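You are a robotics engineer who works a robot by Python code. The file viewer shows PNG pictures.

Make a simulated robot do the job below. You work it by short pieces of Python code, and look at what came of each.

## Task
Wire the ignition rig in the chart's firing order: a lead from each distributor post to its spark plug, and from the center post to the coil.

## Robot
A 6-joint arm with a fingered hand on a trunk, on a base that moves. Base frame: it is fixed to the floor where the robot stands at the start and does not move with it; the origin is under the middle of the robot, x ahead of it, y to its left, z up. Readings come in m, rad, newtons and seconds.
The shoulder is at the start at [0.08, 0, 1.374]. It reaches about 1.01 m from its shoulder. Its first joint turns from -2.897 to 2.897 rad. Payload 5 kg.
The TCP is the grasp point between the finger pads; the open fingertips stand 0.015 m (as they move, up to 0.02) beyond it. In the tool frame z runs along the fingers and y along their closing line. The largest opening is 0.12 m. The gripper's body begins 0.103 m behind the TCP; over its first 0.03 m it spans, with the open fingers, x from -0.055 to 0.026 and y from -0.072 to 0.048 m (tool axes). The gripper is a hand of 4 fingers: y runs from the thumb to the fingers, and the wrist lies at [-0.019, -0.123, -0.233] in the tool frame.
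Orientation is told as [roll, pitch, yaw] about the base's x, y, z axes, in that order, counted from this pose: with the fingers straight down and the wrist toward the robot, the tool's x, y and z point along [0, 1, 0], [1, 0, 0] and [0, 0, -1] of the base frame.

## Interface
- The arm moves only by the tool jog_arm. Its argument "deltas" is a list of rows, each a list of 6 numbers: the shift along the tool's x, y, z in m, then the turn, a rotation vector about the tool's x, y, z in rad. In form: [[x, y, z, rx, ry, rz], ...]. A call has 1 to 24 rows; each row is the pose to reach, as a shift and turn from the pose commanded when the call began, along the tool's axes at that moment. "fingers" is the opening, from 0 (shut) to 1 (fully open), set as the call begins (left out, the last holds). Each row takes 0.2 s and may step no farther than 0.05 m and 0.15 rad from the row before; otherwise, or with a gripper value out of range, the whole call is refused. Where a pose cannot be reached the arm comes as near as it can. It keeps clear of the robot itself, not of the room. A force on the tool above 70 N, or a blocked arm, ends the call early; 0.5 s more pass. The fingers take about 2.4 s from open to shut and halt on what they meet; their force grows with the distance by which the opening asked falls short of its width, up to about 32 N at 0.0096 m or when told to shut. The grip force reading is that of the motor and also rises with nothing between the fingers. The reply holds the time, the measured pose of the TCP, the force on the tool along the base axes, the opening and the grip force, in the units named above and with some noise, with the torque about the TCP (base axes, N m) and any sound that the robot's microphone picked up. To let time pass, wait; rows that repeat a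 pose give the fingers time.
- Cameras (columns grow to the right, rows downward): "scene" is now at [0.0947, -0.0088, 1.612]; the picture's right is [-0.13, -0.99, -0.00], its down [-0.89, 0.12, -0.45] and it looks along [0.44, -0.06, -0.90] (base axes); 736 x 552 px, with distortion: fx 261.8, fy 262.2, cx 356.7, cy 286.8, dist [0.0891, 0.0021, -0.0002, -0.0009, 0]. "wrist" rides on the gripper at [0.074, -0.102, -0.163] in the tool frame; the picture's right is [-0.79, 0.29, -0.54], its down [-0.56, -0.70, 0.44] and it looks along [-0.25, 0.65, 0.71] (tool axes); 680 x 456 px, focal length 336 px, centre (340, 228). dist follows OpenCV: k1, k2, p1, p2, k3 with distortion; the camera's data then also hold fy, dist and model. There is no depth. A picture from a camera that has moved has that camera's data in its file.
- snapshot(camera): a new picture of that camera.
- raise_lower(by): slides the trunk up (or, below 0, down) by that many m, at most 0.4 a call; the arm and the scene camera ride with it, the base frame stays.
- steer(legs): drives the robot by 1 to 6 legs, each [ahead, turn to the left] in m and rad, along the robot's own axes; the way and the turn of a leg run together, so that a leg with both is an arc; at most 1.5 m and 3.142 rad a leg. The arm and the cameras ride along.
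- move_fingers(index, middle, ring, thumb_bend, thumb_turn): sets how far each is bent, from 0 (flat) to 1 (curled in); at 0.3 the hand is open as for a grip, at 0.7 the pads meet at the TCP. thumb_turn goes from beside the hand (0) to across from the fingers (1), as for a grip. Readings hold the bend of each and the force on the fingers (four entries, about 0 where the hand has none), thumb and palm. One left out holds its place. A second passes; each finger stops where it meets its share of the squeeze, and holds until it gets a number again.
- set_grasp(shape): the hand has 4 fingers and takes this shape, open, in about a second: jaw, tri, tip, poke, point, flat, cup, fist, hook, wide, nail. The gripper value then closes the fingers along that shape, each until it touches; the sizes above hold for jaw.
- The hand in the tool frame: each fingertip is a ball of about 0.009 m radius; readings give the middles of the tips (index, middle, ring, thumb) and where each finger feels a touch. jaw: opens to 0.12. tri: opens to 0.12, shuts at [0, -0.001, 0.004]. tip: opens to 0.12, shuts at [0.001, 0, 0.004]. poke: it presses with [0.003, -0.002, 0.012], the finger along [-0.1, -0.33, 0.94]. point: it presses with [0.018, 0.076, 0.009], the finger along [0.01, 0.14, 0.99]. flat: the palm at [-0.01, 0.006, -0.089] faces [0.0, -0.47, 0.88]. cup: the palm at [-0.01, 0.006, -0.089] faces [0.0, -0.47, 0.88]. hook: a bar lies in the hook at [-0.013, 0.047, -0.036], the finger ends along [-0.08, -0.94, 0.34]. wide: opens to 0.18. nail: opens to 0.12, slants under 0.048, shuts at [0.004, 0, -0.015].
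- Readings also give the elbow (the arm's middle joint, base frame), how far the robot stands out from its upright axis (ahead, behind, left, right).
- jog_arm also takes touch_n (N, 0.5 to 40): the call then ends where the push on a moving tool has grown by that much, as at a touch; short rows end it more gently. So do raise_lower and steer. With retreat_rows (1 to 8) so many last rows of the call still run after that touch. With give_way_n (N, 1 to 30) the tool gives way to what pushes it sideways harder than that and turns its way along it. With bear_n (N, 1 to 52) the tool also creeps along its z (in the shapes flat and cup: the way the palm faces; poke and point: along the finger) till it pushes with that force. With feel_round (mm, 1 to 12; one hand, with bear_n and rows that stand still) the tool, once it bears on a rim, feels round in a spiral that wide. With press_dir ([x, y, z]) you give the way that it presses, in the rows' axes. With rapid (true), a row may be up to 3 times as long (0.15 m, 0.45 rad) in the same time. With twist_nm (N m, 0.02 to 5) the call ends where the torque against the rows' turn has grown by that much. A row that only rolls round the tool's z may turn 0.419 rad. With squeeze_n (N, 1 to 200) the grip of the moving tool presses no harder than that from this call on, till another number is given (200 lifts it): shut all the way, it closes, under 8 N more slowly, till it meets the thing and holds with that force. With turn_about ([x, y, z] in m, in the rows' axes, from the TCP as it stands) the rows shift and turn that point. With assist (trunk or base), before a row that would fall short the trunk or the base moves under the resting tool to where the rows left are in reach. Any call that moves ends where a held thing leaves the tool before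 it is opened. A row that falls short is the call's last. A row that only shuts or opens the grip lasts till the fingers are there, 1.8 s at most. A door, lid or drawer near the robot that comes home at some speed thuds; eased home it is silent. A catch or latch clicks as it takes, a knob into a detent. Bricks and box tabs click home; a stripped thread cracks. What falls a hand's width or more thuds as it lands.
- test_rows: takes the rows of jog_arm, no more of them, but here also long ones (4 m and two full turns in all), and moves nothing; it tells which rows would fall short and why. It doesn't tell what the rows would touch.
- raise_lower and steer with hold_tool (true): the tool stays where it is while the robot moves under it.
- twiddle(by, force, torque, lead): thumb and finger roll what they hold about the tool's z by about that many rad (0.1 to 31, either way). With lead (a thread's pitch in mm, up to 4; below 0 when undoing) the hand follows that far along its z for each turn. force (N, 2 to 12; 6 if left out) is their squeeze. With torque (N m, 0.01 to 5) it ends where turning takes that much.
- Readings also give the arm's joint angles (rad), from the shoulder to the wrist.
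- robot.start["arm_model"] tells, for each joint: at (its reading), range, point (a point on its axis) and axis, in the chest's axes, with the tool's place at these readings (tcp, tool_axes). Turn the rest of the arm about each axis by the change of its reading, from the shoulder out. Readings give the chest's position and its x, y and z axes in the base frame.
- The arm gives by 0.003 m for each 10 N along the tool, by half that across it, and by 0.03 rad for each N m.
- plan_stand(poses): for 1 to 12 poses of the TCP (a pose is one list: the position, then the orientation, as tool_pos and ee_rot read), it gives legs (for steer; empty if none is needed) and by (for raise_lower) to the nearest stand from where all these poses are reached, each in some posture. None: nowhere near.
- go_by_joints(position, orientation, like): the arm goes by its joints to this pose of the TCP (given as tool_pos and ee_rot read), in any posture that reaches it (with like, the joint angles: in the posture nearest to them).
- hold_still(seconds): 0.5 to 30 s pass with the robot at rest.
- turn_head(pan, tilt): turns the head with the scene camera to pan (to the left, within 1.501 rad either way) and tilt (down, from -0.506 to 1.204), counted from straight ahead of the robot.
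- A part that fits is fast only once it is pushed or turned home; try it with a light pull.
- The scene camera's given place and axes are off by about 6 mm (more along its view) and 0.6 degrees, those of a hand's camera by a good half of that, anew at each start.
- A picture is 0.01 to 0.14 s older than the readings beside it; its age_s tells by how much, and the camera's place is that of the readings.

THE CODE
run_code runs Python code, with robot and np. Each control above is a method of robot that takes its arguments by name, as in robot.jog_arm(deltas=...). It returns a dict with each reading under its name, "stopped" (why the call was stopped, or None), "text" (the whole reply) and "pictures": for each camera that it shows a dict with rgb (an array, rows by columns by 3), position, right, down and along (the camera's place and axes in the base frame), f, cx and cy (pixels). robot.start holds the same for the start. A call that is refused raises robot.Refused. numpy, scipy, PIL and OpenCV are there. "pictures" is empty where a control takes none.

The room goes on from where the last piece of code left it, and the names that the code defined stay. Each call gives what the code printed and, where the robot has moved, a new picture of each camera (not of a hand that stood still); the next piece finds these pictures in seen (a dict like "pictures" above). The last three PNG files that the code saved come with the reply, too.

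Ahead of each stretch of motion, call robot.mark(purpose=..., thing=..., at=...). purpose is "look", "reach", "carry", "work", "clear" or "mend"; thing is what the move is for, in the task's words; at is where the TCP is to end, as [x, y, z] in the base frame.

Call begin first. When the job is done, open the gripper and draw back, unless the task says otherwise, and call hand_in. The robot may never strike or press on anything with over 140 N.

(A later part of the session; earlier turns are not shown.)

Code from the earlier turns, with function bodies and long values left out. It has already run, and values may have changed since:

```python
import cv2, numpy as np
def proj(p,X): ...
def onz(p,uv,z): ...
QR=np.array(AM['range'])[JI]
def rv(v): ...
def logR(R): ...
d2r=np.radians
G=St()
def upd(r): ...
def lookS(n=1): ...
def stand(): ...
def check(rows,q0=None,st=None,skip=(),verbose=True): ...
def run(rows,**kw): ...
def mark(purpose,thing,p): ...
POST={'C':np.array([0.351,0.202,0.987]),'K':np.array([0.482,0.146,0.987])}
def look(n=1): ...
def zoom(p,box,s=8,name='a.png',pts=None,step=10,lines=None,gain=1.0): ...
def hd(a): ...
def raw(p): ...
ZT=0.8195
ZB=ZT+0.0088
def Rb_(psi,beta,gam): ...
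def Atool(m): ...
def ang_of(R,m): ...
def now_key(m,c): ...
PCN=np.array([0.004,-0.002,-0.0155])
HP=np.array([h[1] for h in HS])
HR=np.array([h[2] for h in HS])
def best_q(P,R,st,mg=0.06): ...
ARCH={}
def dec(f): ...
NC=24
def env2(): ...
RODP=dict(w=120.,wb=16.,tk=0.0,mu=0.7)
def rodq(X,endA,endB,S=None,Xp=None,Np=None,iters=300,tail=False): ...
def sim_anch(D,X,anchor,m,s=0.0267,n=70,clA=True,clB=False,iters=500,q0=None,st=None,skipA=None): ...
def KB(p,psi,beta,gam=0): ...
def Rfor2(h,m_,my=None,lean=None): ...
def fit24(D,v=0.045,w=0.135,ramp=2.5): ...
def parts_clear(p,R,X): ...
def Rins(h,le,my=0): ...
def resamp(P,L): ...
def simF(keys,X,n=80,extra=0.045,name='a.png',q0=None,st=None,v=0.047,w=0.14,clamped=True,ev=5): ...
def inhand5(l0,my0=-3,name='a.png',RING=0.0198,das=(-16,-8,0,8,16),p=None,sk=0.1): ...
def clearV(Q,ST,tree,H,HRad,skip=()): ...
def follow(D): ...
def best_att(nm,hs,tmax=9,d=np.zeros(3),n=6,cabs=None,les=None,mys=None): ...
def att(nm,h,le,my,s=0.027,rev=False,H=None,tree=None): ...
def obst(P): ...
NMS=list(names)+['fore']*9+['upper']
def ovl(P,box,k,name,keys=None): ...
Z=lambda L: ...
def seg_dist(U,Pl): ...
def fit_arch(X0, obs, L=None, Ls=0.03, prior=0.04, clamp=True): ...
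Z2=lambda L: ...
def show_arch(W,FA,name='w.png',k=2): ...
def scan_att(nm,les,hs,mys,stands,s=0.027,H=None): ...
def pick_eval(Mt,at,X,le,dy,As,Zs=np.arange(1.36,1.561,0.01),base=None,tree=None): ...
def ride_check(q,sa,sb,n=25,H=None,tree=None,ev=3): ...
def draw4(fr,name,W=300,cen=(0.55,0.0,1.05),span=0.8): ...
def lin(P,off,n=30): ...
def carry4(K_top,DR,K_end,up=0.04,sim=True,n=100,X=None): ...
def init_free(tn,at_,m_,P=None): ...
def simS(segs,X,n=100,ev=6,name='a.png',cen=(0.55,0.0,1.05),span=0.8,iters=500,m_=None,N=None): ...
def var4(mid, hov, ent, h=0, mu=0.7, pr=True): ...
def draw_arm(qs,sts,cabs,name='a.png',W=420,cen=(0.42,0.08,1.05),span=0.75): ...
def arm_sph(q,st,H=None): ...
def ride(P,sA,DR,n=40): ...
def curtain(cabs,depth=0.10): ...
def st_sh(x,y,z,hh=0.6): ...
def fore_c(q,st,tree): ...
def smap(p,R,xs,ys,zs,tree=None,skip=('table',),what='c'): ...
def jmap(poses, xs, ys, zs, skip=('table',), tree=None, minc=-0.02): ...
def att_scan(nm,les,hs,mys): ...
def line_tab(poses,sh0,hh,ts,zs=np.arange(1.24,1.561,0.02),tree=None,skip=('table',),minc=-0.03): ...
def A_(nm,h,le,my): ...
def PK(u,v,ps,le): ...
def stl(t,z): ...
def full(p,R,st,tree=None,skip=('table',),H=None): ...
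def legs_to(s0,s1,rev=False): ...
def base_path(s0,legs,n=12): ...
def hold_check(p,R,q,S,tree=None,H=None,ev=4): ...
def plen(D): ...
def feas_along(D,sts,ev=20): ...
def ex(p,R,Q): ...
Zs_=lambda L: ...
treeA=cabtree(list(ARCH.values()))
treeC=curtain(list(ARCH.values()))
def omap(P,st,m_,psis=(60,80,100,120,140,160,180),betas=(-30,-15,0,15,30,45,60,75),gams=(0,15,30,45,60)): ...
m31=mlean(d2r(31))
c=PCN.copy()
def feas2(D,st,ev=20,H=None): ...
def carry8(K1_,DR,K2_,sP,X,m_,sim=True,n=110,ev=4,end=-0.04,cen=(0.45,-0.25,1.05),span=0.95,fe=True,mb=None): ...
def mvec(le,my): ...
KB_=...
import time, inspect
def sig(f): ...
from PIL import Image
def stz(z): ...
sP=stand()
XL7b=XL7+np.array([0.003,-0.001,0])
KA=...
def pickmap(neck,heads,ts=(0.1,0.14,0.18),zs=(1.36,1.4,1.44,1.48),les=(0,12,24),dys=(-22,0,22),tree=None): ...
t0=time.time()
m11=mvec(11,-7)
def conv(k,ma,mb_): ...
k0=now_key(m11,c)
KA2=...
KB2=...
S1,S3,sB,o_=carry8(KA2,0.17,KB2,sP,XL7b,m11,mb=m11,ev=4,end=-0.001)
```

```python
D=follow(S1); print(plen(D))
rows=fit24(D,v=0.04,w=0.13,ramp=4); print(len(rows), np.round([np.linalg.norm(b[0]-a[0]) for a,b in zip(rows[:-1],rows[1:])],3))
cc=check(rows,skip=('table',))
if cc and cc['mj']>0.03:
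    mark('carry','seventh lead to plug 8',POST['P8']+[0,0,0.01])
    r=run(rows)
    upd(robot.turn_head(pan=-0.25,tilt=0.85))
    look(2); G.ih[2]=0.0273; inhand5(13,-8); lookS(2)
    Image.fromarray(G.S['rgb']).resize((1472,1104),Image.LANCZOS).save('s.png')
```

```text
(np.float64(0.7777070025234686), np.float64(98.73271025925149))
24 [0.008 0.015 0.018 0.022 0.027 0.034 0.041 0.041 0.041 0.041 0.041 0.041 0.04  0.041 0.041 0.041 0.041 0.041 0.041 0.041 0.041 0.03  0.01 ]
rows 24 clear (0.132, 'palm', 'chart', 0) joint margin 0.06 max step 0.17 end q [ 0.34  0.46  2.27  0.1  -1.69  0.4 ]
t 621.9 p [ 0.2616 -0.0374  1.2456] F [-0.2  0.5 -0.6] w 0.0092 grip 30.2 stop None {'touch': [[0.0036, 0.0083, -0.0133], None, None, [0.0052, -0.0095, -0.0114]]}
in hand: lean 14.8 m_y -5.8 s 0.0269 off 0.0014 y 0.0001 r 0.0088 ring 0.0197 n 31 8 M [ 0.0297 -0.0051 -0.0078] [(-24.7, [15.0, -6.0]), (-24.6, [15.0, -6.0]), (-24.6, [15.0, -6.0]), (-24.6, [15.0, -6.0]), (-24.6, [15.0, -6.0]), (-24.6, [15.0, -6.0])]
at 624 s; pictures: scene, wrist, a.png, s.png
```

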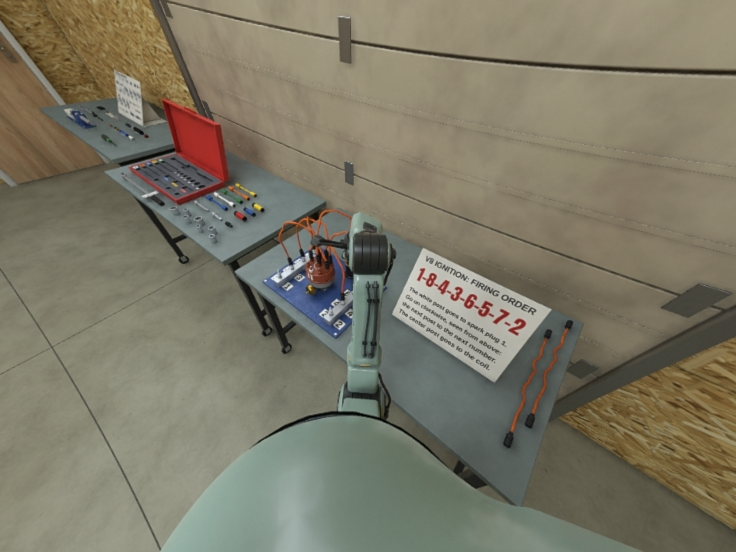

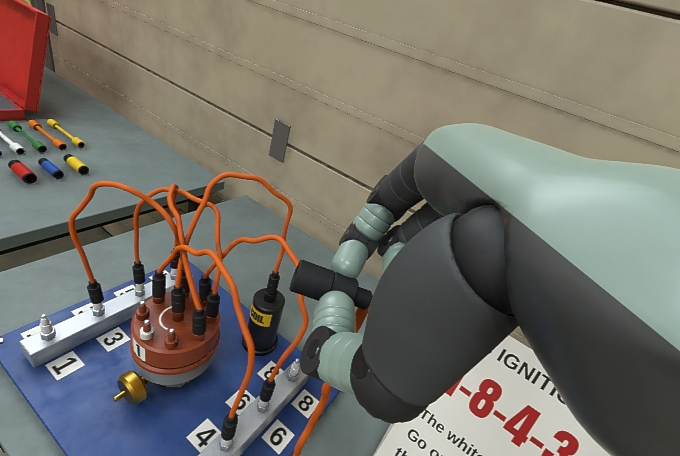

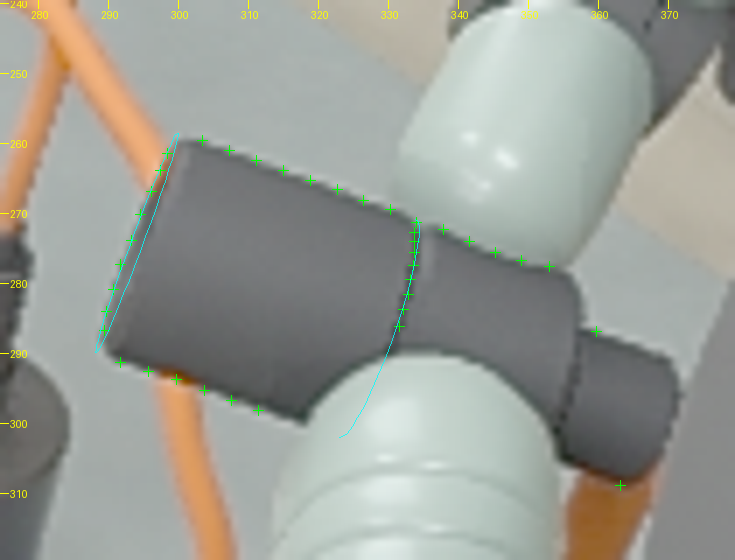

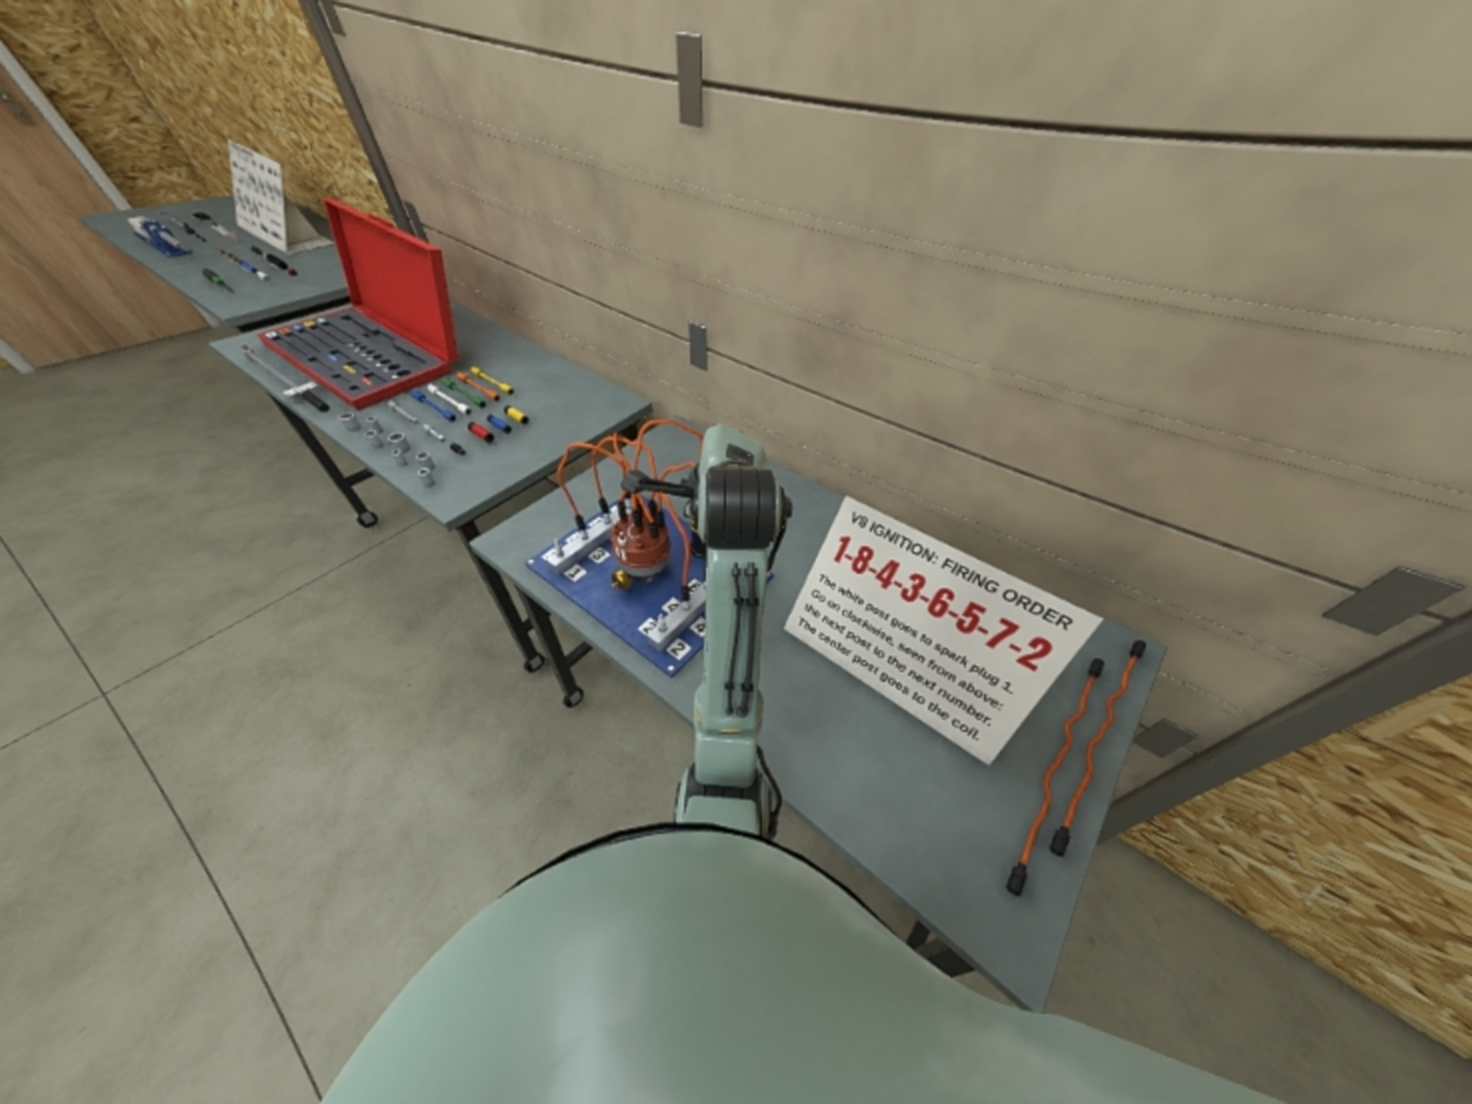

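```python
print(dec(rodq)[:2600]); print('----'); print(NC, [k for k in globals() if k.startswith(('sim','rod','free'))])
print(dec(best_q)[:600])
for k in ('P4D2','P6D4','KC','P7D6'): print(k, ARCH[k][::2].round(3).tolist())
```

```text
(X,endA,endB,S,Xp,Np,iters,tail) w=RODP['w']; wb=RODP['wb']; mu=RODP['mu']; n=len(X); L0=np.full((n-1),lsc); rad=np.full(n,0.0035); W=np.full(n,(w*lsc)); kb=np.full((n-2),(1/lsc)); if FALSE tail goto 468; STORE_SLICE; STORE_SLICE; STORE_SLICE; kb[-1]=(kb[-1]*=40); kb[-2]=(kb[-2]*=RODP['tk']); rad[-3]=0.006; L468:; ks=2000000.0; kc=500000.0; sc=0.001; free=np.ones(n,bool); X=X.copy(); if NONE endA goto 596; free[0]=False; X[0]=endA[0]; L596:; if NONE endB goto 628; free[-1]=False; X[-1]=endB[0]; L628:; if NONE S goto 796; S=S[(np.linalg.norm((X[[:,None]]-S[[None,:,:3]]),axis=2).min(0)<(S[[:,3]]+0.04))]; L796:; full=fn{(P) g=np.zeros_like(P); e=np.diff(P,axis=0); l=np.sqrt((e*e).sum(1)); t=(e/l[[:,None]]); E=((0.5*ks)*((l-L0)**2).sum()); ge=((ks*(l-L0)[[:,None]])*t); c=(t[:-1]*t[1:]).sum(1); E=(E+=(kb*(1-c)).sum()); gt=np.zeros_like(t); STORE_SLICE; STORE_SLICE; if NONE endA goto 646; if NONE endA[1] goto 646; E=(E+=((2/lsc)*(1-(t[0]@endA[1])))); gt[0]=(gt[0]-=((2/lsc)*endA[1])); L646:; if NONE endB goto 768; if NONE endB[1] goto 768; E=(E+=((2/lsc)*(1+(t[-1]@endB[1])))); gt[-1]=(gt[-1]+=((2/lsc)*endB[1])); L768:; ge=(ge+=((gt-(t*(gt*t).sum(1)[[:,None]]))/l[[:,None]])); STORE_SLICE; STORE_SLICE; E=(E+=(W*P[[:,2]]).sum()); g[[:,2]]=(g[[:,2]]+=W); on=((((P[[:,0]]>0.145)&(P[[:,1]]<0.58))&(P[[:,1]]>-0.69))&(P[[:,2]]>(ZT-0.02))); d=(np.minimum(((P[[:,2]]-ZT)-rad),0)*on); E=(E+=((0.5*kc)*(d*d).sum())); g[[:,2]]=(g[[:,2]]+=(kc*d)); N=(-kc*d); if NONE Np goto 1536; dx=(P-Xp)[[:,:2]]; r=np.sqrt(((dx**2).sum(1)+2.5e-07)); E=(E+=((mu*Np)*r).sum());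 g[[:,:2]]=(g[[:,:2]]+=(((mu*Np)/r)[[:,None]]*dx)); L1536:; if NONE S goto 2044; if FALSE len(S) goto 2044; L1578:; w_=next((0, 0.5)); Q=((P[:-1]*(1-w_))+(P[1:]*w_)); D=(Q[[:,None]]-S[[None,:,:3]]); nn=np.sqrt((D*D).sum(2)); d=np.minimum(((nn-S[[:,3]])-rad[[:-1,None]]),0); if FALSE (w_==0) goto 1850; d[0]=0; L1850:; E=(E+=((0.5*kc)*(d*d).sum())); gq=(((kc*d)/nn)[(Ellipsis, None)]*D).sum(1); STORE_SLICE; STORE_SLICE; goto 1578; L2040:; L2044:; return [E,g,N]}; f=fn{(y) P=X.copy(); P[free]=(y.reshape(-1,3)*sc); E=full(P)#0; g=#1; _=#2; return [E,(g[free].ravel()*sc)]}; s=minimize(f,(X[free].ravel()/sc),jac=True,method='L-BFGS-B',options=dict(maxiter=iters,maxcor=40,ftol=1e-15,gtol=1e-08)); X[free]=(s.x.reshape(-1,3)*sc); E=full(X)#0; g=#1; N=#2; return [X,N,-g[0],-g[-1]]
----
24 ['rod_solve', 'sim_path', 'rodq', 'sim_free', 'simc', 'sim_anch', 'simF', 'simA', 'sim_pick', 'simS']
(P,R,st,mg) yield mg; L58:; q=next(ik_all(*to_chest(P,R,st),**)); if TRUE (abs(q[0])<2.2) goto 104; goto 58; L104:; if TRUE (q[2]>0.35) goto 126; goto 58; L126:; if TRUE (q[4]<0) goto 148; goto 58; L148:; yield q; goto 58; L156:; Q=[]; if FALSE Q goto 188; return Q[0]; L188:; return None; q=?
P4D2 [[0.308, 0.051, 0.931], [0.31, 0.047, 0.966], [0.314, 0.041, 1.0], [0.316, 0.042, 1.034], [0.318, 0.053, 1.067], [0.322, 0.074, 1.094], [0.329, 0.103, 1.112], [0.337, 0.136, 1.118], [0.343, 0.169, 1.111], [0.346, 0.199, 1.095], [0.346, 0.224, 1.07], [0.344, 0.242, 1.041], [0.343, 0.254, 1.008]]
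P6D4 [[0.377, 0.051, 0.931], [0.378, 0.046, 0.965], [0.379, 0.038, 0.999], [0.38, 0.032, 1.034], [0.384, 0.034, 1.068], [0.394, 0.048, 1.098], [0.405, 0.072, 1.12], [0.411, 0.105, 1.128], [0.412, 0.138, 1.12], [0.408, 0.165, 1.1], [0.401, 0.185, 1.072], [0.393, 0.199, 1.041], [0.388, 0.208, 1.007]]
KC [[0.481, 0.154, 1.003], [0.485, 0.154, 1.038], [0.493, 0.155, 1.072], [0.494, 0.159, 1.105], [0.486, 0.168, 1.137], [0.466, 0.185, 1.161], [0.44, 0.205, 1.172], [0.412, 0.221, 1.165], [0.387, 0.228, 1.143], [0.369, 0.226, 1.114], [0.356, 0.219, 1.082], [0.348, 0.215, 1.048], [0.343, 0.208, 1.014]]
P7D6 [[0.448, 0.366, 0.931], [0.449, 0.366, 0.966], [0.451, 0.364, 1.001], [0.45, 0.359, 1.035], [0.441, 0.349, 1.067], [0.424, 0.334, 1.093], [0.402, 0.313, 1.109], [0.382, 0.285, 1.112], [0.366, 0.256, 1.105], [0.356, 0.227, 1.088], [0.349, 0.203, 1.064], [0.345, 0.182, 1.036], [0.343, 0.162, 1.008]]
at 624 s; pictures: none, as the robot has not moved
```

```python
def pickscan(pcn,hh,ts,zs,les=(0,8,16),dys=(-22,0,22),top=3,tree=None):
    res=[]
    for le in les:
        for dy in dys:
            p,R=PK(pcn[0],pcn[1],hh+dy,le)
            for t in ts:
                for z in zs:
                    st=stl(t,z); q=best_q(p,R,st,0.03)
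                    if q is None: continue
                    if best_q(p+[0,0,0.02],R,st,0.0) is None: continue
                    _,_,dr,dc=clearV(q[None],np.array([st]),tree or treeC,HP,HR,('table',))
                    mj=min(np.minimum(q-QR[:,0],QR[:,1]-q).min(),q[2]-0.35)
                    sc=min(mj/0.15,dr.min()/0.02,(dc.min()+0.005)/0.02,1.5)-0.003*abs(dy)+0.01*le
                    res.append((sc,le,dy,t,z,mj,dr.min(),NMS[dr.argmin()],dc.min(),NMS[dc.argmin()],str(q.round(2))))
    res.sort(key=lambda x:-x[0])
    print(np.round(pcn,3),hh,len(res))
    for b in res[:top]: print('   sc %.2f le %d dy %d t %.2f z %.2f mj %.2f r %.3f %s c %.3f %s %s'%b)
    return res
TS=(-0.4,-0.32,-0.24,-0.16,-0.08,0,0.08,0.16); ZS=(1.32,1.38,1.44,1.5,1.56)
for pcn,hh in [((0.24,-0.14),-100),((0.2,-0.12),-120),((0.3,-0.17),-75),((0.33,-0.15),-50),((0.27,-0.33),-115),((0.2,-0.1),-150),((0.2,0.53),110)]:
    pickscan(pcn,hh,TS,ZS)
for t in (-0.3,-0.2,-0.1,0):
    for z in (1.4,1.46,1.52):
        print(t,z,[ (lambda q: None if q is None else q.round(2))(best_q(*A_(nm,h_,le_,my_),stl(t,z),0.0)) for nm,h_,le_,my_ in (('P8',45,30,-14),('D1',-35,12,3))])
```

```text
[ 0.24 -0.14] -100 35
   sc 1.65 le 16 dy 0 t -0.16 z 1.56 mj 0.22 r 0.063 ring c 0.048 flange [ 0.49  0.47  0.66  0.17 -1.78 -2.43]
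   sc 1.59 le 16 dy -22 t -0.24 z 1.50 mj 0.23 r 0.058 ring c 0.100 flange [ 0.51  0.61  0.61  0.39 -1.78 -2.09]
   sc 1.59 le 16 dy -22 t -0.16 z 1.56 mj 0.26 r 0.058 ring c 0.100 flange [ 0.59  0.43  0.72  0.34 -1.75 -2.18]
[ 0.2  -0.12] -120 75
   sc 1.59 le 16 dy -22 t -0.32 z 1.44 mj 0.23 r 0.042 ring c 0.115 palm [ 0.46  0.58  0.85  0.58 -1.78 -1.63]
   sc 1.59 le 16 dy -22 t -0.24 z 1.50 mj 0.23 r 0.042 ring c 0.115 palm [ 0.53  0.39  0.99  0.55 -1.77 -1.72]
   sc 1.59 le 16 dy -22 t -0.24 z 1.56 mj 0.25 r 0.042 ring c 0.115 palm [ 0.53  0.5   0.6   0.54 -1.54 -1.86]
[ 0.3  -0.17] -75 19
   sc 1.43 le 0 dy -22 t -0.16 z 1.56 mj 0.23 r 0.045 fore c 0.133 flange [ 0.67  0.51  0.64  0.23 -1.73 -2.77]
   sc 1.00 le 16 dy -22 t -0.08 z 1.56 mj 0.14 r 0.034 fore c 0.078 flange [ 0.66  0.38  0.82  0.03 -1.87 -2.64]
   sc 0.85 le 0 dy -22 t -0.24 z 1.50 mj 0.14 r 0.045 fore c 0.133 flange [ 0.58  0.7   0.49  0.28 -1.75 -2.69]
[ 0.33 -0.15] -50 36
   sc 0.94 le 16 dy -22 t -0.16 z 1.50 mj 0.13 r 0.041 thumb c 0.012 flange [ 0.45  0.62  0.6  -0.12 -1.88 -2.87]
   sc 0.93 le 0 dy 0 t -0.08 z 1.56 mj 0.14 r 0.025 cam c 0.028 flange [ 0.55  0.33  0.94 -0.19 -1.87  2.83]
   sc 0.66 le 8 dy -22 t 0.16 z 1.56 mj 0.10 r 0.040 cam c 0.034 fore [ 1.   -0.09  1.46 -0.34 -1.91  2.8 ]
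[ 0.27 -0.33] -115 42
   sc 1.54 le 16 dy 22 t 0.16 z 1.56 mj 0.22 r 0.062 fore c 0.158 fore [ 1.56 -0.    1.34 -0.53 -1.75  2.69]
   sc 1.51 le 8 dy -22 t -0.32 z 1.50 mj 0.26 r 0.069 fore c 0.299 palm [ 0.85  0.6   0.65  0.41 -1.74 -2.21]
   sc 1.51 le 8 dy -22 t -0.24 z 1.56 mj 0.27 r 0.069 fore c 0.299 palm [ 0.96  0.51  0.62  0.35 -1.67 -2.35]
[ 0.2 -0.1] -150 141
   sc 1.59 le 16 dy -22 t -0.40 z 1.32 mj 0.29 r 0.038 idx c 0.109 palm [ 0.43  0.61  1.16  0.68 -1.72 -0.98]
   sc 1.59 le 16 dy -22 t -0.40 z 1.38 mj 0.43 r 0.038 idx c 0.109 palm [ 0.43  0.61  0.98  0.68 -1.58 -1.1 ]
   sc 1.59 le 16 dy -22 t -0.40 z 1.44 mj 0.36 r 0.038 idx c 0.109 palm [ 0.43  0.66  0.71  0.69 -1.41 -1.24]
[0.2  0.53] 110 110
   sc 1.66 le 16 dy 0 t -0.08 z 1.32 mj 0.34 r 0.047 ring c 0.102 palm [-0.39  0.86  0.69 -0.44 -1.01  1.21]
   sc 1.66 le 16 dy 0 t 0.00 z 1.32 mj 0.76 r 0.047 ring c 0.102 palm [-0.44  0.59  1.19 -0.42 -1.25  1.15]
   sc 1.66 le 16 dy 0 t 0.00 z 1.38 mj 0.67 r 0.047 ring c 0.102 palm [-0.44  0.59  1.02 -0.45 -1.09  1.23]
-0.3 1.4 [array([ 0.54,  0.7 ,  0.68,  1.4 , -0.99, -2.69]), None]
-0.3 1.46 [None, None]
-0.3 1.52 [None, None]
-0.2 1.4 [array([ 0.63,  0.4 ,  1.2 ,  1.29, -1.14, -2.47]), array([-0.33,  0.68,  0.88, -1.36, -1.23,  0.02])]
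-0.2 1.46 [array([ 0.63,  0.43,  0.97,  1.38, -1.09, -2.69]), array([-0.33,  0.76,  0.56, -1.46, -1.19,  0.29])]
-0.2 1.52 [array([ 0.63,  0.54,  0.58,  1.53, -1.06, -3.  ]), None]
-0.1 1.4 [array([ 0.76,  0.19,  1.5 ,  1.28, -1.29, -2.41]), array([-0.39,  0.39,  1.37, -1.31, -1.33, -0.17])]
-0.1 1.46 [array([ 0.76,  0.2 ,  1.31,  1.33, -1.24, -2.6 ]), array([-0.39,  0.39,  1.19, -1.36, -1.29,  0.01])]
-0.1 1.52 [array([ 0.76,  0.25,  1.06,  1.41, -1.2 , -2.81]), array([-0.39,  0.43,  0.95, -1.42, -1.25,  0.22])]
0 1.4 [array([ 0.94,  0.03,  1.71,  1.3 , -1.47, -2.42]), array([-0.47,  0.16,  1.7 , -1.32, -1.44, -0.24])]
0 1.46 [array([ 0.94,  0.03,  1.52,  1.33, -1.42, -2.6 ]), array([-0.47,  0.15,  1.54, -1.35, -1.4 , -0.07])]
0 1.52 [array([ 0.94,  0.07,  1.3 ,  1.36, -1.38, -2.78]), array([-0.47,  0.16,  1.35, -1.38, -1.36,  0.1 ])]
at 624 s; pictures: none, as the robot has not moved
```

```python
print(RODP); print(dec(simF)[:1800]); print(dec(obst)[:900]); print(dec(env2)[:500]); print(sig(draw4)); print(dec(draw4)[:900]); print(dec(parts_clear)[:700])
```

```text
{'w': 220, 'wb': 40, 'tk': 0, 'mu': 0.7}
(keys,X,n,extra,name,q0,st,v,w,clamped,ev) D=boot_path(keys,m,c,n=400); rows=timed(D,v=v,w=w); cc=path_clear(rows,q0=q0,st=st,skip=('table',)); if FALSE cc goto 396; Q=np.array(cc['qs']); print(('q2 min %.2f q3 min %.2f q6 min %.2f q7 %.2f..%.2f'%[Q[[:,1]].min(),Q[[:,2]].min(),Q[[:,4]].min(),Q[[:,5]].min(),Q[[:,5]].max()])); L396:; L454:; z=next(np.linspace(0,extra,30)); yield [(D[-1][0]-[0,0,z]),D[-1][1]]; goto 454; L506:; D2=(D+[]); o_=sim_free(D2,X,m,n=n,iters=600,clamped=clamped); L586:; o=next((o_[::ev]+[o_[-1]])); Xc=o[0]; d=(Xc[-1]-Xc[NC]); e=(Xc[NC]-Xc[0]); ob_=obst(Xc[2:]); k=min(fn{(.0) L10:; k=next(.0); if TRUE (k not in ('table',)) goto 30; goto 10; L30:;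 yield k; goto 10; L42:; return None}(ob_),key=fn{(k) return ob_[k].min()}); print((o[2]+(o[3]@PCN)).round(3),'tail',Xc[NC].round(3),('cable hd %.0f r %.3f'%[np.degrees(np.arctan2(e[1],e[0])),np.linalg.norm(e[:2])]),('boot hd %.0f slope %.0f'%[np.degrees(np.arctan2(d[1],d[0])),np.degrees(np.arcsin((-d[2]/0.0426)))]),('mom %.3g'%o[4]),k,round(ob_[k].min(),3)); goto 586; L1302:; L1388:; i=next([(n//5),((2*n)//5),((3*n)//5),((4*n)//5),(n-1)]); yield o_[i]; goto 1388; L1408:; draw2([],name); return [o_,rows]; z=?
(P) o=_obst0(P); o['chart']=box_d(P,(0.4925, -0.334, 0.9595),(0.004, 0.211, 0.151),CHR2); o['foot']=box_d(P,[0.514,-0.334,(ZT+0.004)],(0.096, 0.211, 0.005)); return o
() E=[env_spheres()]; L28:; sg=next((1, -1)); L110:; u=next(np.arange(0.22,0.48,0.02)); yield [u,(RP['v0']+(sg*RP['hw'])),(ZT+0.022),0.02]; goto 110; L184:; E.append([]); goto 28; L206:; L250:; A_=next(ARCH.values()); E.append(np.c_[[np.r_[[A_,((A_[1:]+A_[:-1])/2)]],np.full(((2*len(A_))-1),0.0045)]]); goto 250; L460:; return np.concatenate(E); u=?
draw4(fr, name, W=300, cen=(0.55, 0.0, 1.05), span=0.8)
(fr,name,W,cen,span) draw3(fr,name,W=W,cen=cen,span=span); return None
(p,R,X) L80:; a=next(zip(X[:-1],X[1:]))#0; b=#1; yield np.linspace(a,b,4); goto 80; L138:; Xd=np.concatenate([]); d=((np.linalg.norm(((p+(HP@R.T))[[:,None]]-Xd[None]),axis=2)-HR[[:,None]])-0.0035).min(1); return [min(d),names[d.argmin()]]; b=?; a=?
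at 624 s; pictures: none, as the robot has not moved
```

```python
def subs(D,n):
    sd=np.r_[0,np.cumsum([max(np.linalg.norm(b[0]-a[0]),0.12*np.linalg.norm(logR(a[1].T@b[1]))) for a,b in zip(D[:-1],D[1:])])]
    return [D[i] for i in np.minimum(np.searchsorted(sd,np.linspace(0,sd[-1],n)),len(D)-1)]
def simB(D,X,m_,s=0.027,n=60,ev=5,iters=500,skip=None,N=None,verbose=True):
    old=RODP['tk']; RODP['tk']=2
    E=env2(); 
    if skip is not None: E=E[np.linalg.norm(E[:,:3]-(POST[skip]+[0,0,0.01]),axis=1)>0.012]
    neck=PCN-m_*(0.0435-s); out=[]
    try:
        for p,R in subs(D,n):
            A=p+R@neck; Hs=np.c_[p+HP@R.T,HR]
            Xp=X.copy(); X=X+np.outer(np.linspace(1,0,len(X))**2,A-X[0])
            for it in range(2 if N is None else 1):
                Xn,N,fa,fb=rodq(X,[A,None],None,np.r_[E,Hs],Xp,N,iters,True)
            X=Xn; out.append((X.copy(),N,p,R,0))
    finally: RODP['tk']=old
    if verbose:
      for o in out[::ev]+[out[-1]]:
        Xc=o[0]; d=Xc[-1]-Xc[NC]; ob_=obst(Xc[2:]); ob_.pop('table'); k=min(ob_,key=lambda k:ob_[k].min())
        ca=treeA.query(Xc)[0].min()-0.007; pc_=parts_clear(o[2],o[3],Xc[1:]); e=Xc[2]-Xc[0]
        print((o[2]+o[3]@PCN).round(3),'tail',Xc[NC].round(3),'hd %.0f sl %.0f'%(np.degrees(np.arctan2(d[1],d[0])),np.degrees(np.arcsin(np.clip(-d[2]/0.0426,-1,1)))),'exit %.0f/%.0f'%(np.degrees(np.arctan2(e[1],e[0])),np.degrees(np.arcsin(e[2]/np.linalg.norm(e)))),k,round(ob_[k].min(),3),'loops %.3f'%ca,'hand %.3f %s'%tuple(pc_))
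    return out
t0=time.time()
o1=simB(S1,XL7b,mvec(15,-6),n=60,ev=6); print(time.time()-t0)
Xn7=o1[-1][0]; Nn7=o1[-1][1]
zoom(raw(G.W),(200,220,440,456),s=4,name='a.png',lines=[proj(raw(G.W),Xn7)])
zoom(G.S,(320,220,430,400),s=6,name='b.png',lines=[proj(G.S,Xn7)])
```

```text
[ 0.207 -0.594  0.833] tail [ 0.634 -0.586  0.827] hd -0 sl -4 exit 4/-4 foot 0.041 loops 0.641 hand 0.004 ring
[ 0.202 -0.567  0.898] tail [ 0.616 -0.586  0.827] hd -0 sl -4 exit -2/-24 chart 0.039 loops 0.627 hand 0.018 mid
[ 0.2   -0.531  0.97 ] tail [ 0.585 -0.583  0.828] hd -6 sl -1 exit -6/-38 chart 0.022 loops 0.589 hand 0.018 idx
[ 0.198 -0.499  1.043] tail [ 0.544 -0.574  0.832] hd -10 sl 5 exit -10/-49 chart 0.008 loops 0.557 hand 0.019 idx
[ 0.2   -0.462  1.112] tail [ 0.499 -0.559  0.841] hd -16 sl 17 exit -16/-57 chart -0.002 loops 0.525 hand 0.020 idx
[ 0.208 -0.414  1.174] tail [ 0.447 -0.532  0.85 ] hd -24 sl 31 exit -24/-64 chart -0.002 loops 0.485 hand 0.021 thumb
[ 0.227 -0.343  1.203] tail [ 0.409 -0.497  0.855] hd -39 sl 39 exit -38/-68 foot -0.0 loops 0.424 hand 0.021 thumb
[ 0.248 -0.268  1.219] tail [ 0.376 -0.446  0.858] hd -54 sl 45 exit -53/-70 chart 0.022 loops 0.357 hand 0.020 thumb
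[ 0.257 -0.188  1.236] tail [ 0.339 -0.365  0.861] hd -65 sl 51 exit -65/-73 chart 0.065 loops 0.285 hand 0.018 thumb
[ 0.261 -0.107  1.25 ] tail [ 0.31  -0.27   0.865] hd -74 sl 58 exit -74/-74 chart 0.099 loops 0.212 hand 0.017 thumb
[ 0.262 -0.043  1.26 ] tail [ 0.288 -0.167  0.865] hd -81 sl 59 exit -80/-84 chart 0.124 loops 0.131 hand 0.014 thumb
29.430957317352295
at 624 s; pictures: a.png, b.png
```

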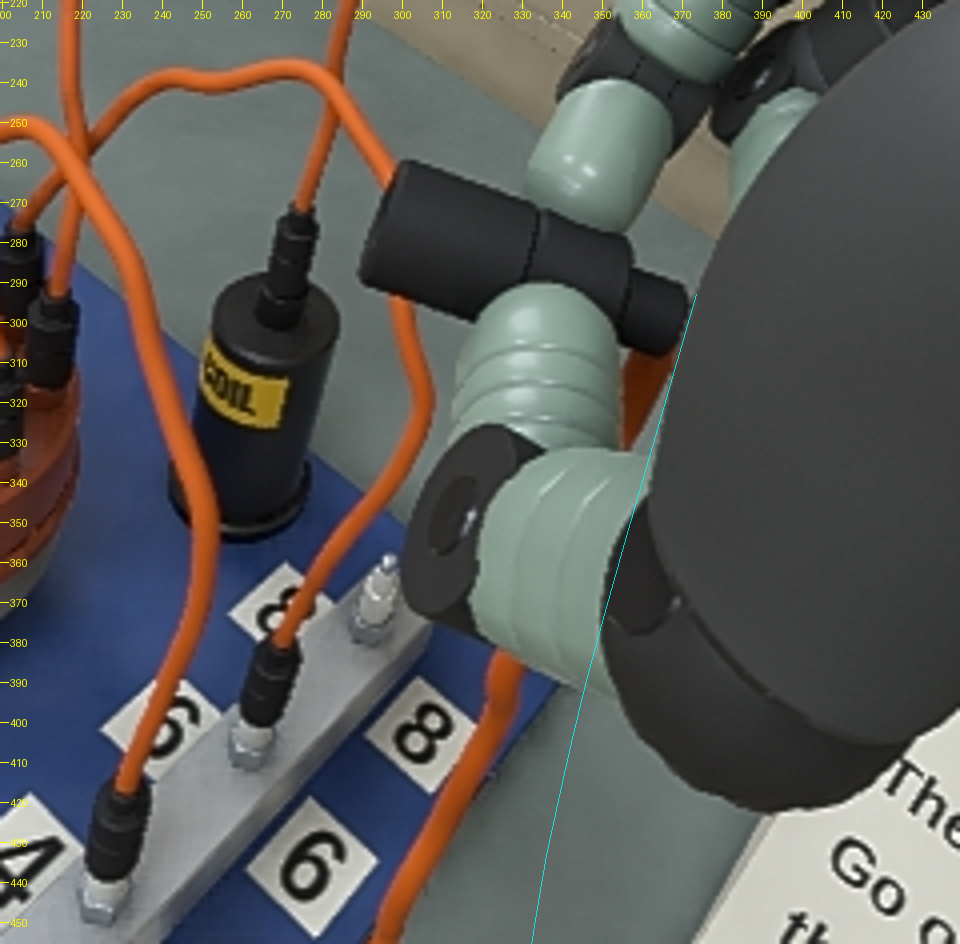

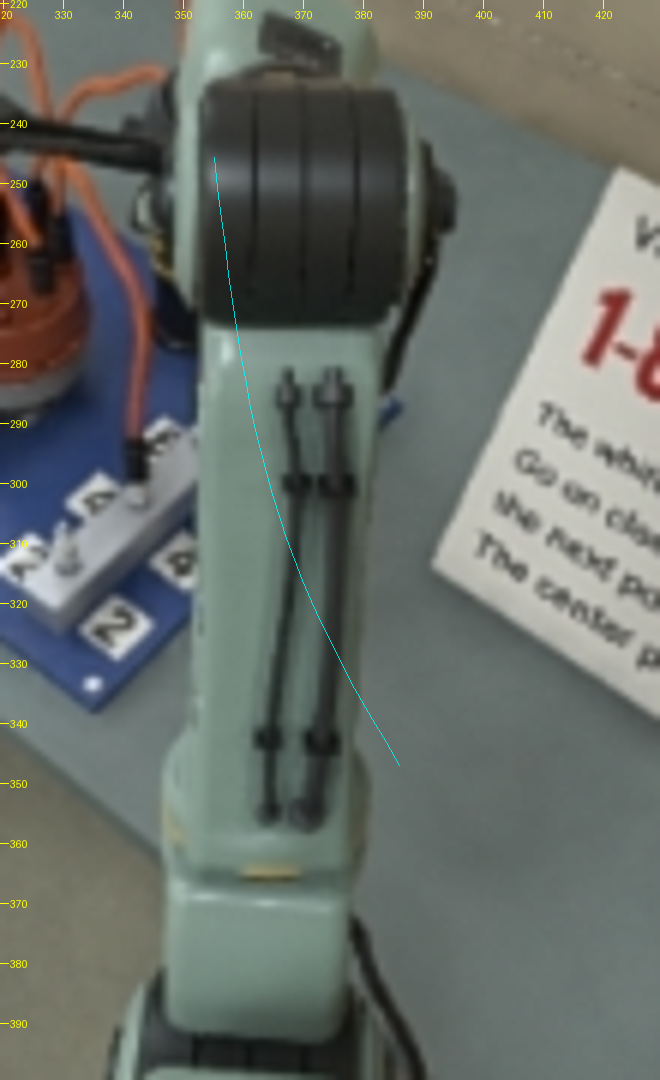

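```python
A=G.p+G.R@(G.bM-G.bm*0.041); print(A)
V=np.array([A-[0,0,z] for z in np.linspace(0,0.43,44)])
print(proj(raw(G.W),V)[::4].round(0).tolist())
zoom(raw(G.W),(200,220,440,456),s=3,name='a.png',lines=[proj(raw(G.W),V)])
zoom(G.S,(380,235,600,460),s=5,name='b.png',step=20)
for nm,uv in [('chart bl',(391.5,314)),('chart br',(494.5,382))]: print(nm,onz(G.S,uv,ZT+0.003))
for nm,uv in [('board fl',(262,281)),('board fr',(335,338)),('board br',(386.5,287.3))]: print(nm,onz(G.S,uv,ZB))
```

```text
[ 0.2645 -0.0551  1.2557]
[[364.0, 299.0], [344.0, 345.0], [327.0, 383.0], [314.0, 414.0], [302.0, 441.0], [292.0, 464.0], [283.0, 483.0], [276.0, 501.0], [269.0, 516.0], [263.0, 529.0], [258.0, 542.0]]
chart bl [ 0.432  -0.115   0.8225]
chart br [ 0.4272 -0.5356  0.8225]
board fl [0.199  0.4407 0.8283]
board fr [ 0.1963 -0.0158  0.8283]
board br [ 0.534  -0.0153  0.8283]
at 624 s; pictures: a.png, b.png
```

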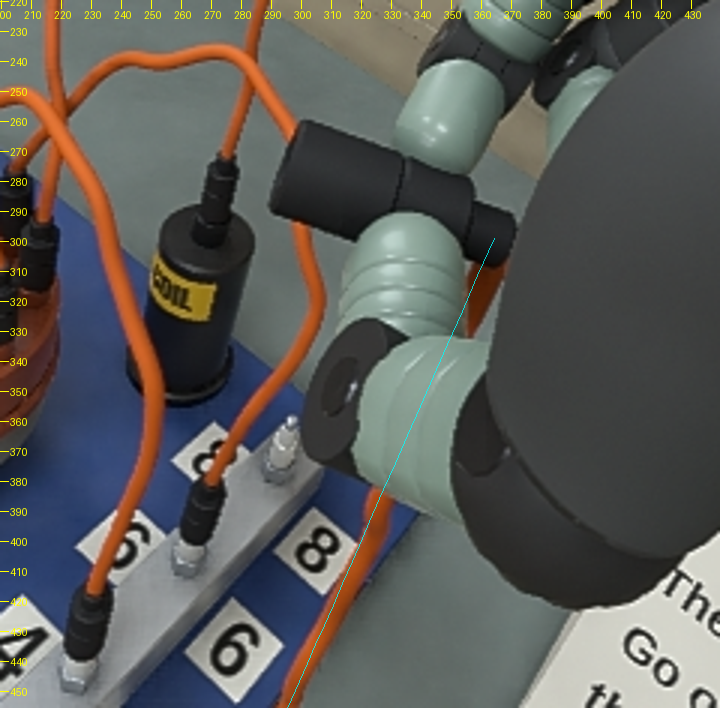

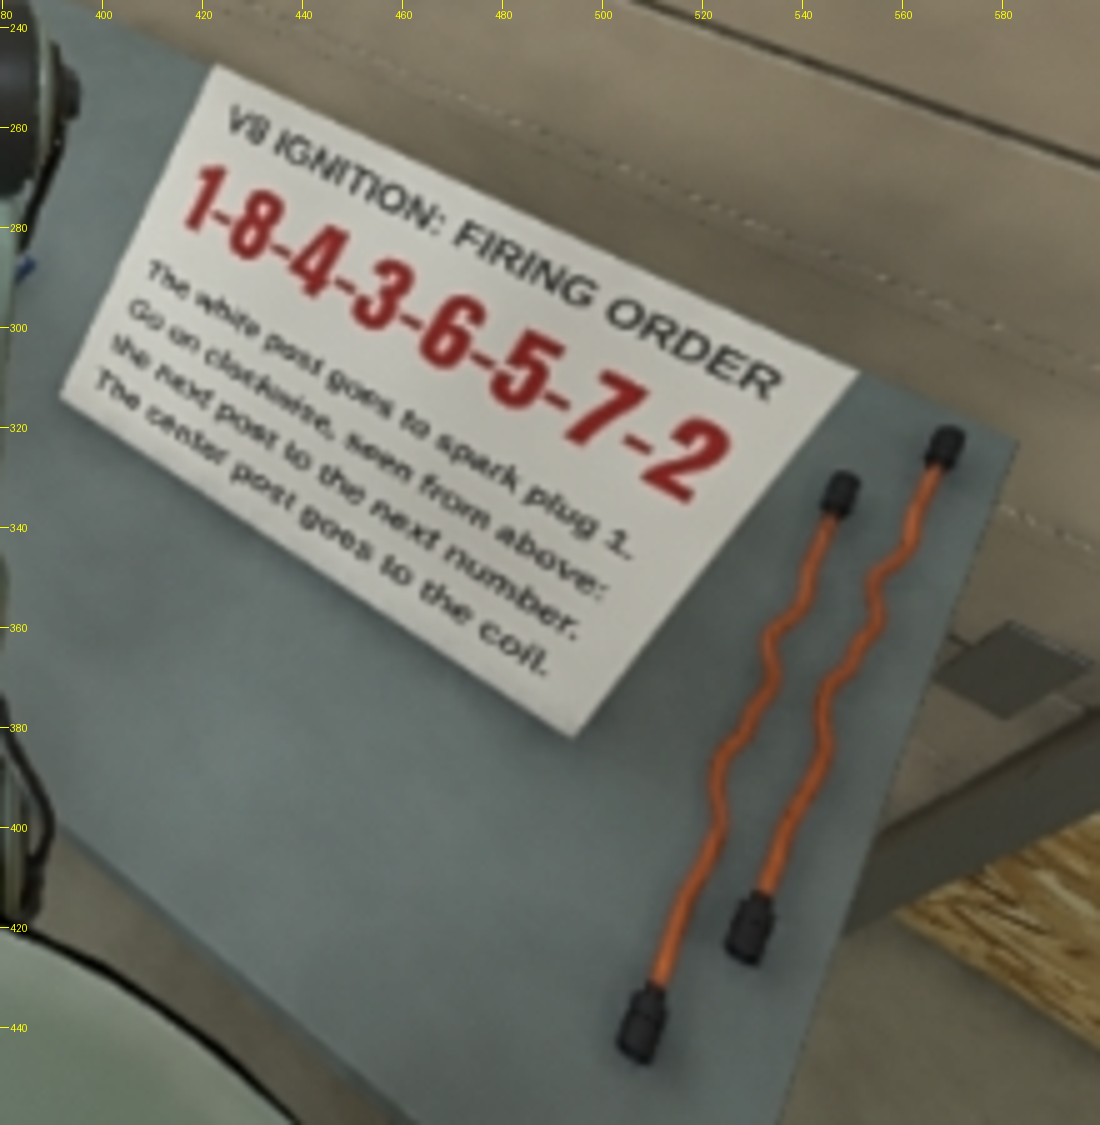

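```python
print(dec(best_att)[:1300])
best_att('D1',(-65,-55,-45,-40,-35,-30,-25),tmax=9,n=10)
print(dec(Rfor2)[:700])
```

```text
(nm,hs,tmax,d,n,cabs,les,mys) l0=np.degrees(G.ih[0]); y0=np.degrees(np.arcsin(G.bm[1])); o=[]; H=hand_now(); if NOT_NONE cabs goto 280; goto 282; L280:; L282:; cabs=cabs; tree=cabtree(cabs); L310:; h=next(hs); if TRUE les goto 392; L392:; L394:; le=next((l0+np.arange(-3,(tmax+0.1),3))); if TRUE mys goto 478; L478:; L480:; my=next((y0+np.arange(-tmax,(tmax+0.1),3))); R=Rfor2(h,G.bm,my,le); t=np.degrees(np.arccos(min(1,-(R@G.bm)[2]))); if FALSE (t>(tmax+0.3)) goto 706; goto 480; L706:; p=seated(nm,R)#0; _=#1; q=best_q((p+d),R,stand(),0.05); if NOT_NONE q goto 796; goto 480; L796:; hc=hclear(p,R,skip=[nm],P0=H)[0]; cb=((tree.query((p+(H@R.T)))[0]-HR)-0.0035).min(); ar=min(arch_clear(q).values()); o.append([(((min(hc[0],0.01)+(0.2*min(cb,0.01)))+(0.1*min(ar,0)))-(0.0002*t)),h,round(le,1),round(my,1),round(t,1),hc,round(cb,3),ar,q.round(2)]); goto 480; L1286:; goto 394; L1296:; goto 310; L1306:; o.sort(key=fn{(z) return -z[0]}); L1352:; z=next(o[:n]); print(*z[1:],**); goto 1352; L1384:; return o
(h,m_,my,lean) if NOT_NONE lean goto 64; goto 84; L64:; L84:; l=d2r(lean); if NOT_NONE my goto 138; goto 158; L138:; L158:; y=d2r(my); return R_for(d2r(h),np.array([(np.cos(l)*np.cos(y)),np.sin(y),(np.sin(l)*np.cos(y))]))
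at 624 s; pictures: none, as the robot has not moved
```

```python
scan_att('D1',(12,18,23),(-65,-55,-45,-35,-25),(-6,-3,0,3),[stl(-0.2,1.458),stl(-0.15,1.458),stl(-0.15,1.51),stl(-0.1,1.458)],s=0.027)
for h_ in (-45,-35):
  for my_ in (-6,-3,0,3):
    p,R,b,cb=att('D1',h_,15,my_); print(h_,my_,b,cb)
```

```text
12 -65 3 rigid -6.1 D2 idx cab 10.2 idx  -  -  -  -
12 -55 3 rigid -1.7 D2 idx cab 12.8 idx  -  -  - 33
12 -45 -3 rigid 2.1 D2 idx cab 13.8 idx  - 20  - 54
12 -35 3 rigid 5.3 D0 thumb cab 18.0 idx 22 60 33 61
12 -25 3 rigid 2.0 D0 thumb cab 19.6 idx 56 63 61 50
18 -65 3 rigid -5.9 D2 idx cab 9.4 mid  -  -  -  6
18 -55 3 rigid -1.5 D2 idx cab 12.4 idx  -  -  - 43
18 -45 3 rigid 2.7 D2 idx cab 15.5 idx  - 44  6 56
18 -35 3 rigid 5.3 D0 thumb cab 18.0 idx 38 70 48 59
18 -25 3 rigid 2.5 D0 thumb cab 19.8 idx 65 62 64 49
23 -65 3 rigid -5.7 D2 idx cab 8.0 mid  -  -  - 30
23 -55 3 rigid -1.3 D2 idx cab 12.0 idx  - 19  - 43
23 -45 3 rigid 2.9 D2 idx cab 15.4 idx  3 55 28 56
23 -35 3 rigid 5.4 D0 thumb cab 18.0 idx 48 72 58 59
23 -25 3 rigid 2.9 D0 thumb cab 20.0 idx 71 62 63 49
-45 -6 (0.0018212969895721465, 'D2', 'idx') (0.012422662068671628, 'idx')
-45 -3 (0.002057047025690338, 'D2', 'idx') (0.01353943816072763, 'idx')
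-45 0 (0.002329703754520882, 'D2', 'idx') (0.01458454547768288, 'idx')
-45 3 (0.0026357825703000465, 'D2', 'idx') (0.015510008452859585, 'idx')
-35 -6 (0.004096374529919629, 'D0', 'thumb') (0.015470251636582288, 'idx')
-35 -3 (0.004369272352507548, 'D0', 'thumb') (0.01629065475827476, 'idx')
-35 0 (0.004775266809445731, 'D0', 'thumb') (0.017146830621851062, 'idx')
-35 3 (0.005303858319219914, 'D0', 'thumb') (0.018032059997119865, 'idx')
at 624 s; pictures: none, as the robot has not moved
```

```python
m15=G.bm.copy(); lsc=0.0169
Rf1=Rfor2(-37,m15,-5,17); print(np.degrees(ang_of(Rf1,m15)).round(1))
k0=now_key(m15,c); print(k0[0].round(3),np.degrees(k0[1:]).round(1))
sP=stand()
# start state: nearly plumb, mouth a little to the right
A=G.p+G.R@(PCN-m15*0.0165)
tt=np.linspace(0,1,NC+3)[:,None]; X0=A+np.array([0.008,-0.06,0])*tt**3+np.array([0,0,-0.432])*tt
X0=resamp(X0,0.447) if False else X0
o0=simB([(G.p,G.R),(G.p+[0,0,1e-4],G.R)],X0,m15,n=3,ev=2)
KA3=[k0,KB((0.215,0.01,1.215),116,3,20),KB((0.172,0.06,1.15),112,16,20)]
KB3=[KB((0.262,0.225,1.105),100,40,38),KB((0.285,0.243,1.06),88,66,54),KB((0.3055,0.2415,1.033),86,82,57)]
S1,S3,sB,_=carry8(KA3,0.15,KB3,sP,None,m15,sim=False)
S2,_=ride(S1[-1],sP,(0.15,0))
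pS=POST['D1']+[0,0,0.027-0.021]-Rf1@PCN
S4=[(S3[-1][0]*(1-t)+pS*t,S3[-1][1]@rv(logR(S3[-1][1].T@Rf1)*min(1,2*t))) for t in np.linspace(0,1,30)]
o2=simB(S1+S2+S3+S4,o0[-1][0],m15,n=50,ev=3,skip='D1',N=o0[-1][1])
draw4([o2[i] for i in (9,19,29,39,49)],'a.png',cen=(0.3,0.05,1.02),span=0.62)
```

```text
[162.7  87.6 -19.5]
[ 0.258 -0.043  1.258] [119.   -5.8  20.7]
[ 0.258 -0.043  1.258] tail [ 0.271 -0.096  0.864] hd -82 sl 58 exit 98/-80 board 0.084 loops 0.088 hand 0.012 thumb
[ 0.258 -0.043  1.258] tail [ 0.271 -0.096  0.864] hd -82 sl 58 exit 98/-80 board 0.084 loops 0.088 hand 0.012 thumb
[ 0.258 -0.043  1.258] tail [ 0.271 -0.096  0.864] hd -82 sl 58 exit 98/-80 board 0.084 loops 0.088 hand 0.012 thumb
0 [ 0.258 -0.043  1.258] [ 0.34  0.45  2.28  0.1  -1.69  0.4 ]  0.29 q3 r308 idx c195 idx
40 [ 0.242 -0.024  1.245] [ 0.25  0.43  2.27 -0.01 -1.68  0.4 ]  0.30 q3 r290 idx c179 idx
80 [ 0.228 -0.005  1.23 ] [ 0.16  0.41  2.25 -0.13 -1.66  0.4 ]  0.31 q3 r273 idx c165 idx
120 [0.214 0.012 1.213] [ 0.07  0.39  2.22 -0.25 -1.64  0.41]  0.34 q3 r257 idx c153 idx
160 [0.2   0.028 1.195] [-0.01  0.38  2.18 -0.37 -1.61  0.43]  0.39 q3 r242 idx c144 idx
200 [0.187 0.043 1.176] [-0.09  0.37  2.12 -0.48 -1.59  0.45]  0.42 q5 r229 idx c136 idx
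240 [0.175 0.057 1.155] [-0.16  0.36  2.05 -0.59 -1.57  0.47]  0.43 q5 r216 idx c133 idx
249 [0.172 0.06  1.15 ] [-0.18  0.36  2.04 -0.61 -1.57  0.48]  0.44 q5 r213 idx c132 idx
ride to [0.259 0.182 1.15 ] [-0.14  -0.369  0.951  1.458]
0 [0.259 0.182 1.15 ] [-0.18  0.36  2.04 -0.61 -1.57  0.48]  0.44 q5 r133 idx c74 idx
33 [0.259 0.193 1.141] [-0.23  0.36  1.96 -0.74 -1.51  0.5 ]  0.50 q5 r125 idx c73 idx
66 [0.26  0.204 1.131] [-0.28  0.37  1.88 -0.86 -1.46  0.52]  0.55 q5 r117 idx c72 idx
99 [0.26  0.213 1.122] [-0.31  0.37  1.79 -0.97 -1.42  0.54]  0.58 q5 r110 idx c64 idx
132 [0.261 0.22  1.112] [-0.34  0.39  1.71 -1.07 -1.39  0.55]  0.61 q2 r104 idx c58 idx
165 [0.262 0.226 1.103] [-0.36  0.4   1.62 -1.15 -1.37  0.56]  0.62 q2 r97 idx c54 idx
198 [0.265 0.231 1.094] [-0.37  0.41  1.53 -1.23 -1.36  0.56]  0.63 q2 r91 idx c50 idx
231 [0.269 0.236 1.085] [-0.38  0.43  1.44 -1.3  -1.34  0.55]  0.65 q2 r82 idx c43 idx
264 [0.275 0.24  1.076] [-0.38  0.45  1.36 -1.35 -1.33  0.54]  0.67 q2 r71 idx c37 idx
297 [0.281 0.243 1.067] [-0.38  0.48  1.28 -1.39 -1.31  0.5 ]  0.69 q5 r60 idx c30 idx
330 [0.287 0.243 1.056] [-0.37  0.49  1.21 -1.41 -1.3   0.45]  0.71 q5 r48 idx c23 idx
363 [0.295 0.243 1.046] [-0.36  0.52  1.14 -1.42 -1.29  0.39]  0.72 q5 r34 idx c15 idx
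396 [0.305 0.242 1.034] [-0.35  0.54  1.06 -1.43 -1.28  0.32]  0.73 q5 r19 idx c7 idx
399 [0.306 0.242 1.033] [-0.34  0.55  1.05 -1.43 -1.28  0.32]  0.73 q5 r18 idx c6 idx
[ 0.258 -0.043  1.258] tail [ 0.271 -0.096  0.864] hd -82 sl 58 exit 98/-80 board 0.084 loops 0.088 hand 0.012 thumb
[ 0.24  -0.021  1.242] tail [ 0.265 -0.091  0.86 ] hd -73 sl 48 exit 107/-79 board 0.075 loops 0.085 hand 0.011 thumb
[0.223 0.    1.224] tail [ 0.261 -0.088  0.854] hd -67 sl 38 exit 113/-78 board 0.066 loops 0.091 hand 0.010 thumb
[0.207 0.02  1.205] tail [ 0.258 -0.085  0.849] hd -64 sl 29 exit 116/-78 board 0.056 loops 0.098 hand 0.009 thumb
[0.191 0.038 1.182] tail [ 0.256 -0.084  0.843] hd -62 sl 21 exit 118/-79 board 0.044 loops 0.104 hand 0.008 thumb
[0.177 0.055 1.159] tail [ 0.254 -0.084  0.837] hd -60 sl 12 exit 120/-80 board 0.033 loops 0.113 hand 0.007 thumb
[0.185 0.079 1.15 ] tail [ 0.258 -0.082  0.836] hd -66 sl 10 exit 114/-84 board 0.028 loops 0.099 hand 0.008 thumb
[0.203 0.104 1.15 ] tail [ 0.263 -0.081  0.837] hd -73 sl 12 exit 107/-88 P2 0.013 loops 0.079 hand 0.009 thumb
[0.221 0.129 1.15 ] tail [ 0.267 -0.081  0.839] hd -78 sl 15 exit -78/-85 P2 0.008 loops 0.061 hand 0.010 thumb
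[0.239 0.154 1.15 ] tail [ 0.271 -0.082  0.842] hd -83 sl 19 exit -83/-78 P2 0.022 loops 0.046 hand 0.011 thumb
[0.257 0.179 1.15 ] tail [ 0.274 -0.083  0.847] hd -87 sl 26 exit -87/-68 P4 0.034 loops 0.033 hand 0.012 thumb
[0.26  0.205 1.13 ] tail [ 0.274 -0.081  0.847] hd -88 sl 26 exit -88/-61 P4 0.031 loops 0.032 hand 0.010 thumb
[0.262 0.224 1.106] tail [ 0.274 -0.075  0.843] hd -88 sl 21 exit -88/-60 P2 0.028 loops 0.034 hand 0.006 thumb
[0.27  0.237 1.083] tail [ 0.275 -0.072  0.839] hd -89 sl 15 exit -89/-58 railR 0.019 loops 0.040 hand 0.002 thumb
[0.286 0.243 1.058] tail [ 0.278 -0.07   0.834] hd -94 sl 8 exit -84/-57 railR 0.005 loops 0.047 hand -0.000 thumb
[0.306 0.242 1.033] tail [ 0.279 -0.079  0.832] hd -96 sl 5 exit -81/-57 cap -0.002 loops 0.029 hand -0.001 thumb
[0.309 0.241 1.001] tail [ 0.278 -0.102  0.829] hd -96 sl 1 exit -89/-42 cap -0.004 loops 0.028 hand -0.001 thumb
[0.31  0.24  0.991] tail [ 0.277 -0.109  0.828] hd -96 sl 0 exit -93/-36 cap -0.003 loops 0.027 hand -0.001 thumb
Traceback (most recent call last):
  File "code393", line 17, in <module>
    draw4([o2[i] for i in (9,19,29,39,49)],'a.png',cen=(0.3,0.05,1.02),span=0.62)
    ~~~~~^^^^^^^^^^^^^^^^^^^^^^^^^^^^^^^^^^^^^^^^^^^^^^^^^^^^^^^^^^^^^^^^^^^^^^^^
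  File "code302", line 2, in draw4
    draw3(fr,name,W=W,cen=cen,span=span)
    ~~~~~^^^^^^^^^^^^^^^^^^^^^^^^^^^^^^^
  File "code111", line 21, in draw3
    x,y=f(s)
        ~^^^
  File "code111", line 19, in <lambda>
    f=lambda P:(j*W+W/2+np.dot(P[:3]-np.array(cen),a)*k,row*W+W/2+np.dot(P[:3]-np.array(cen),b)*k)
                               ~^^^^
IndexError: invalid index to scalar variable.
at 624 s; pictures: none, as the robot has not moved
```

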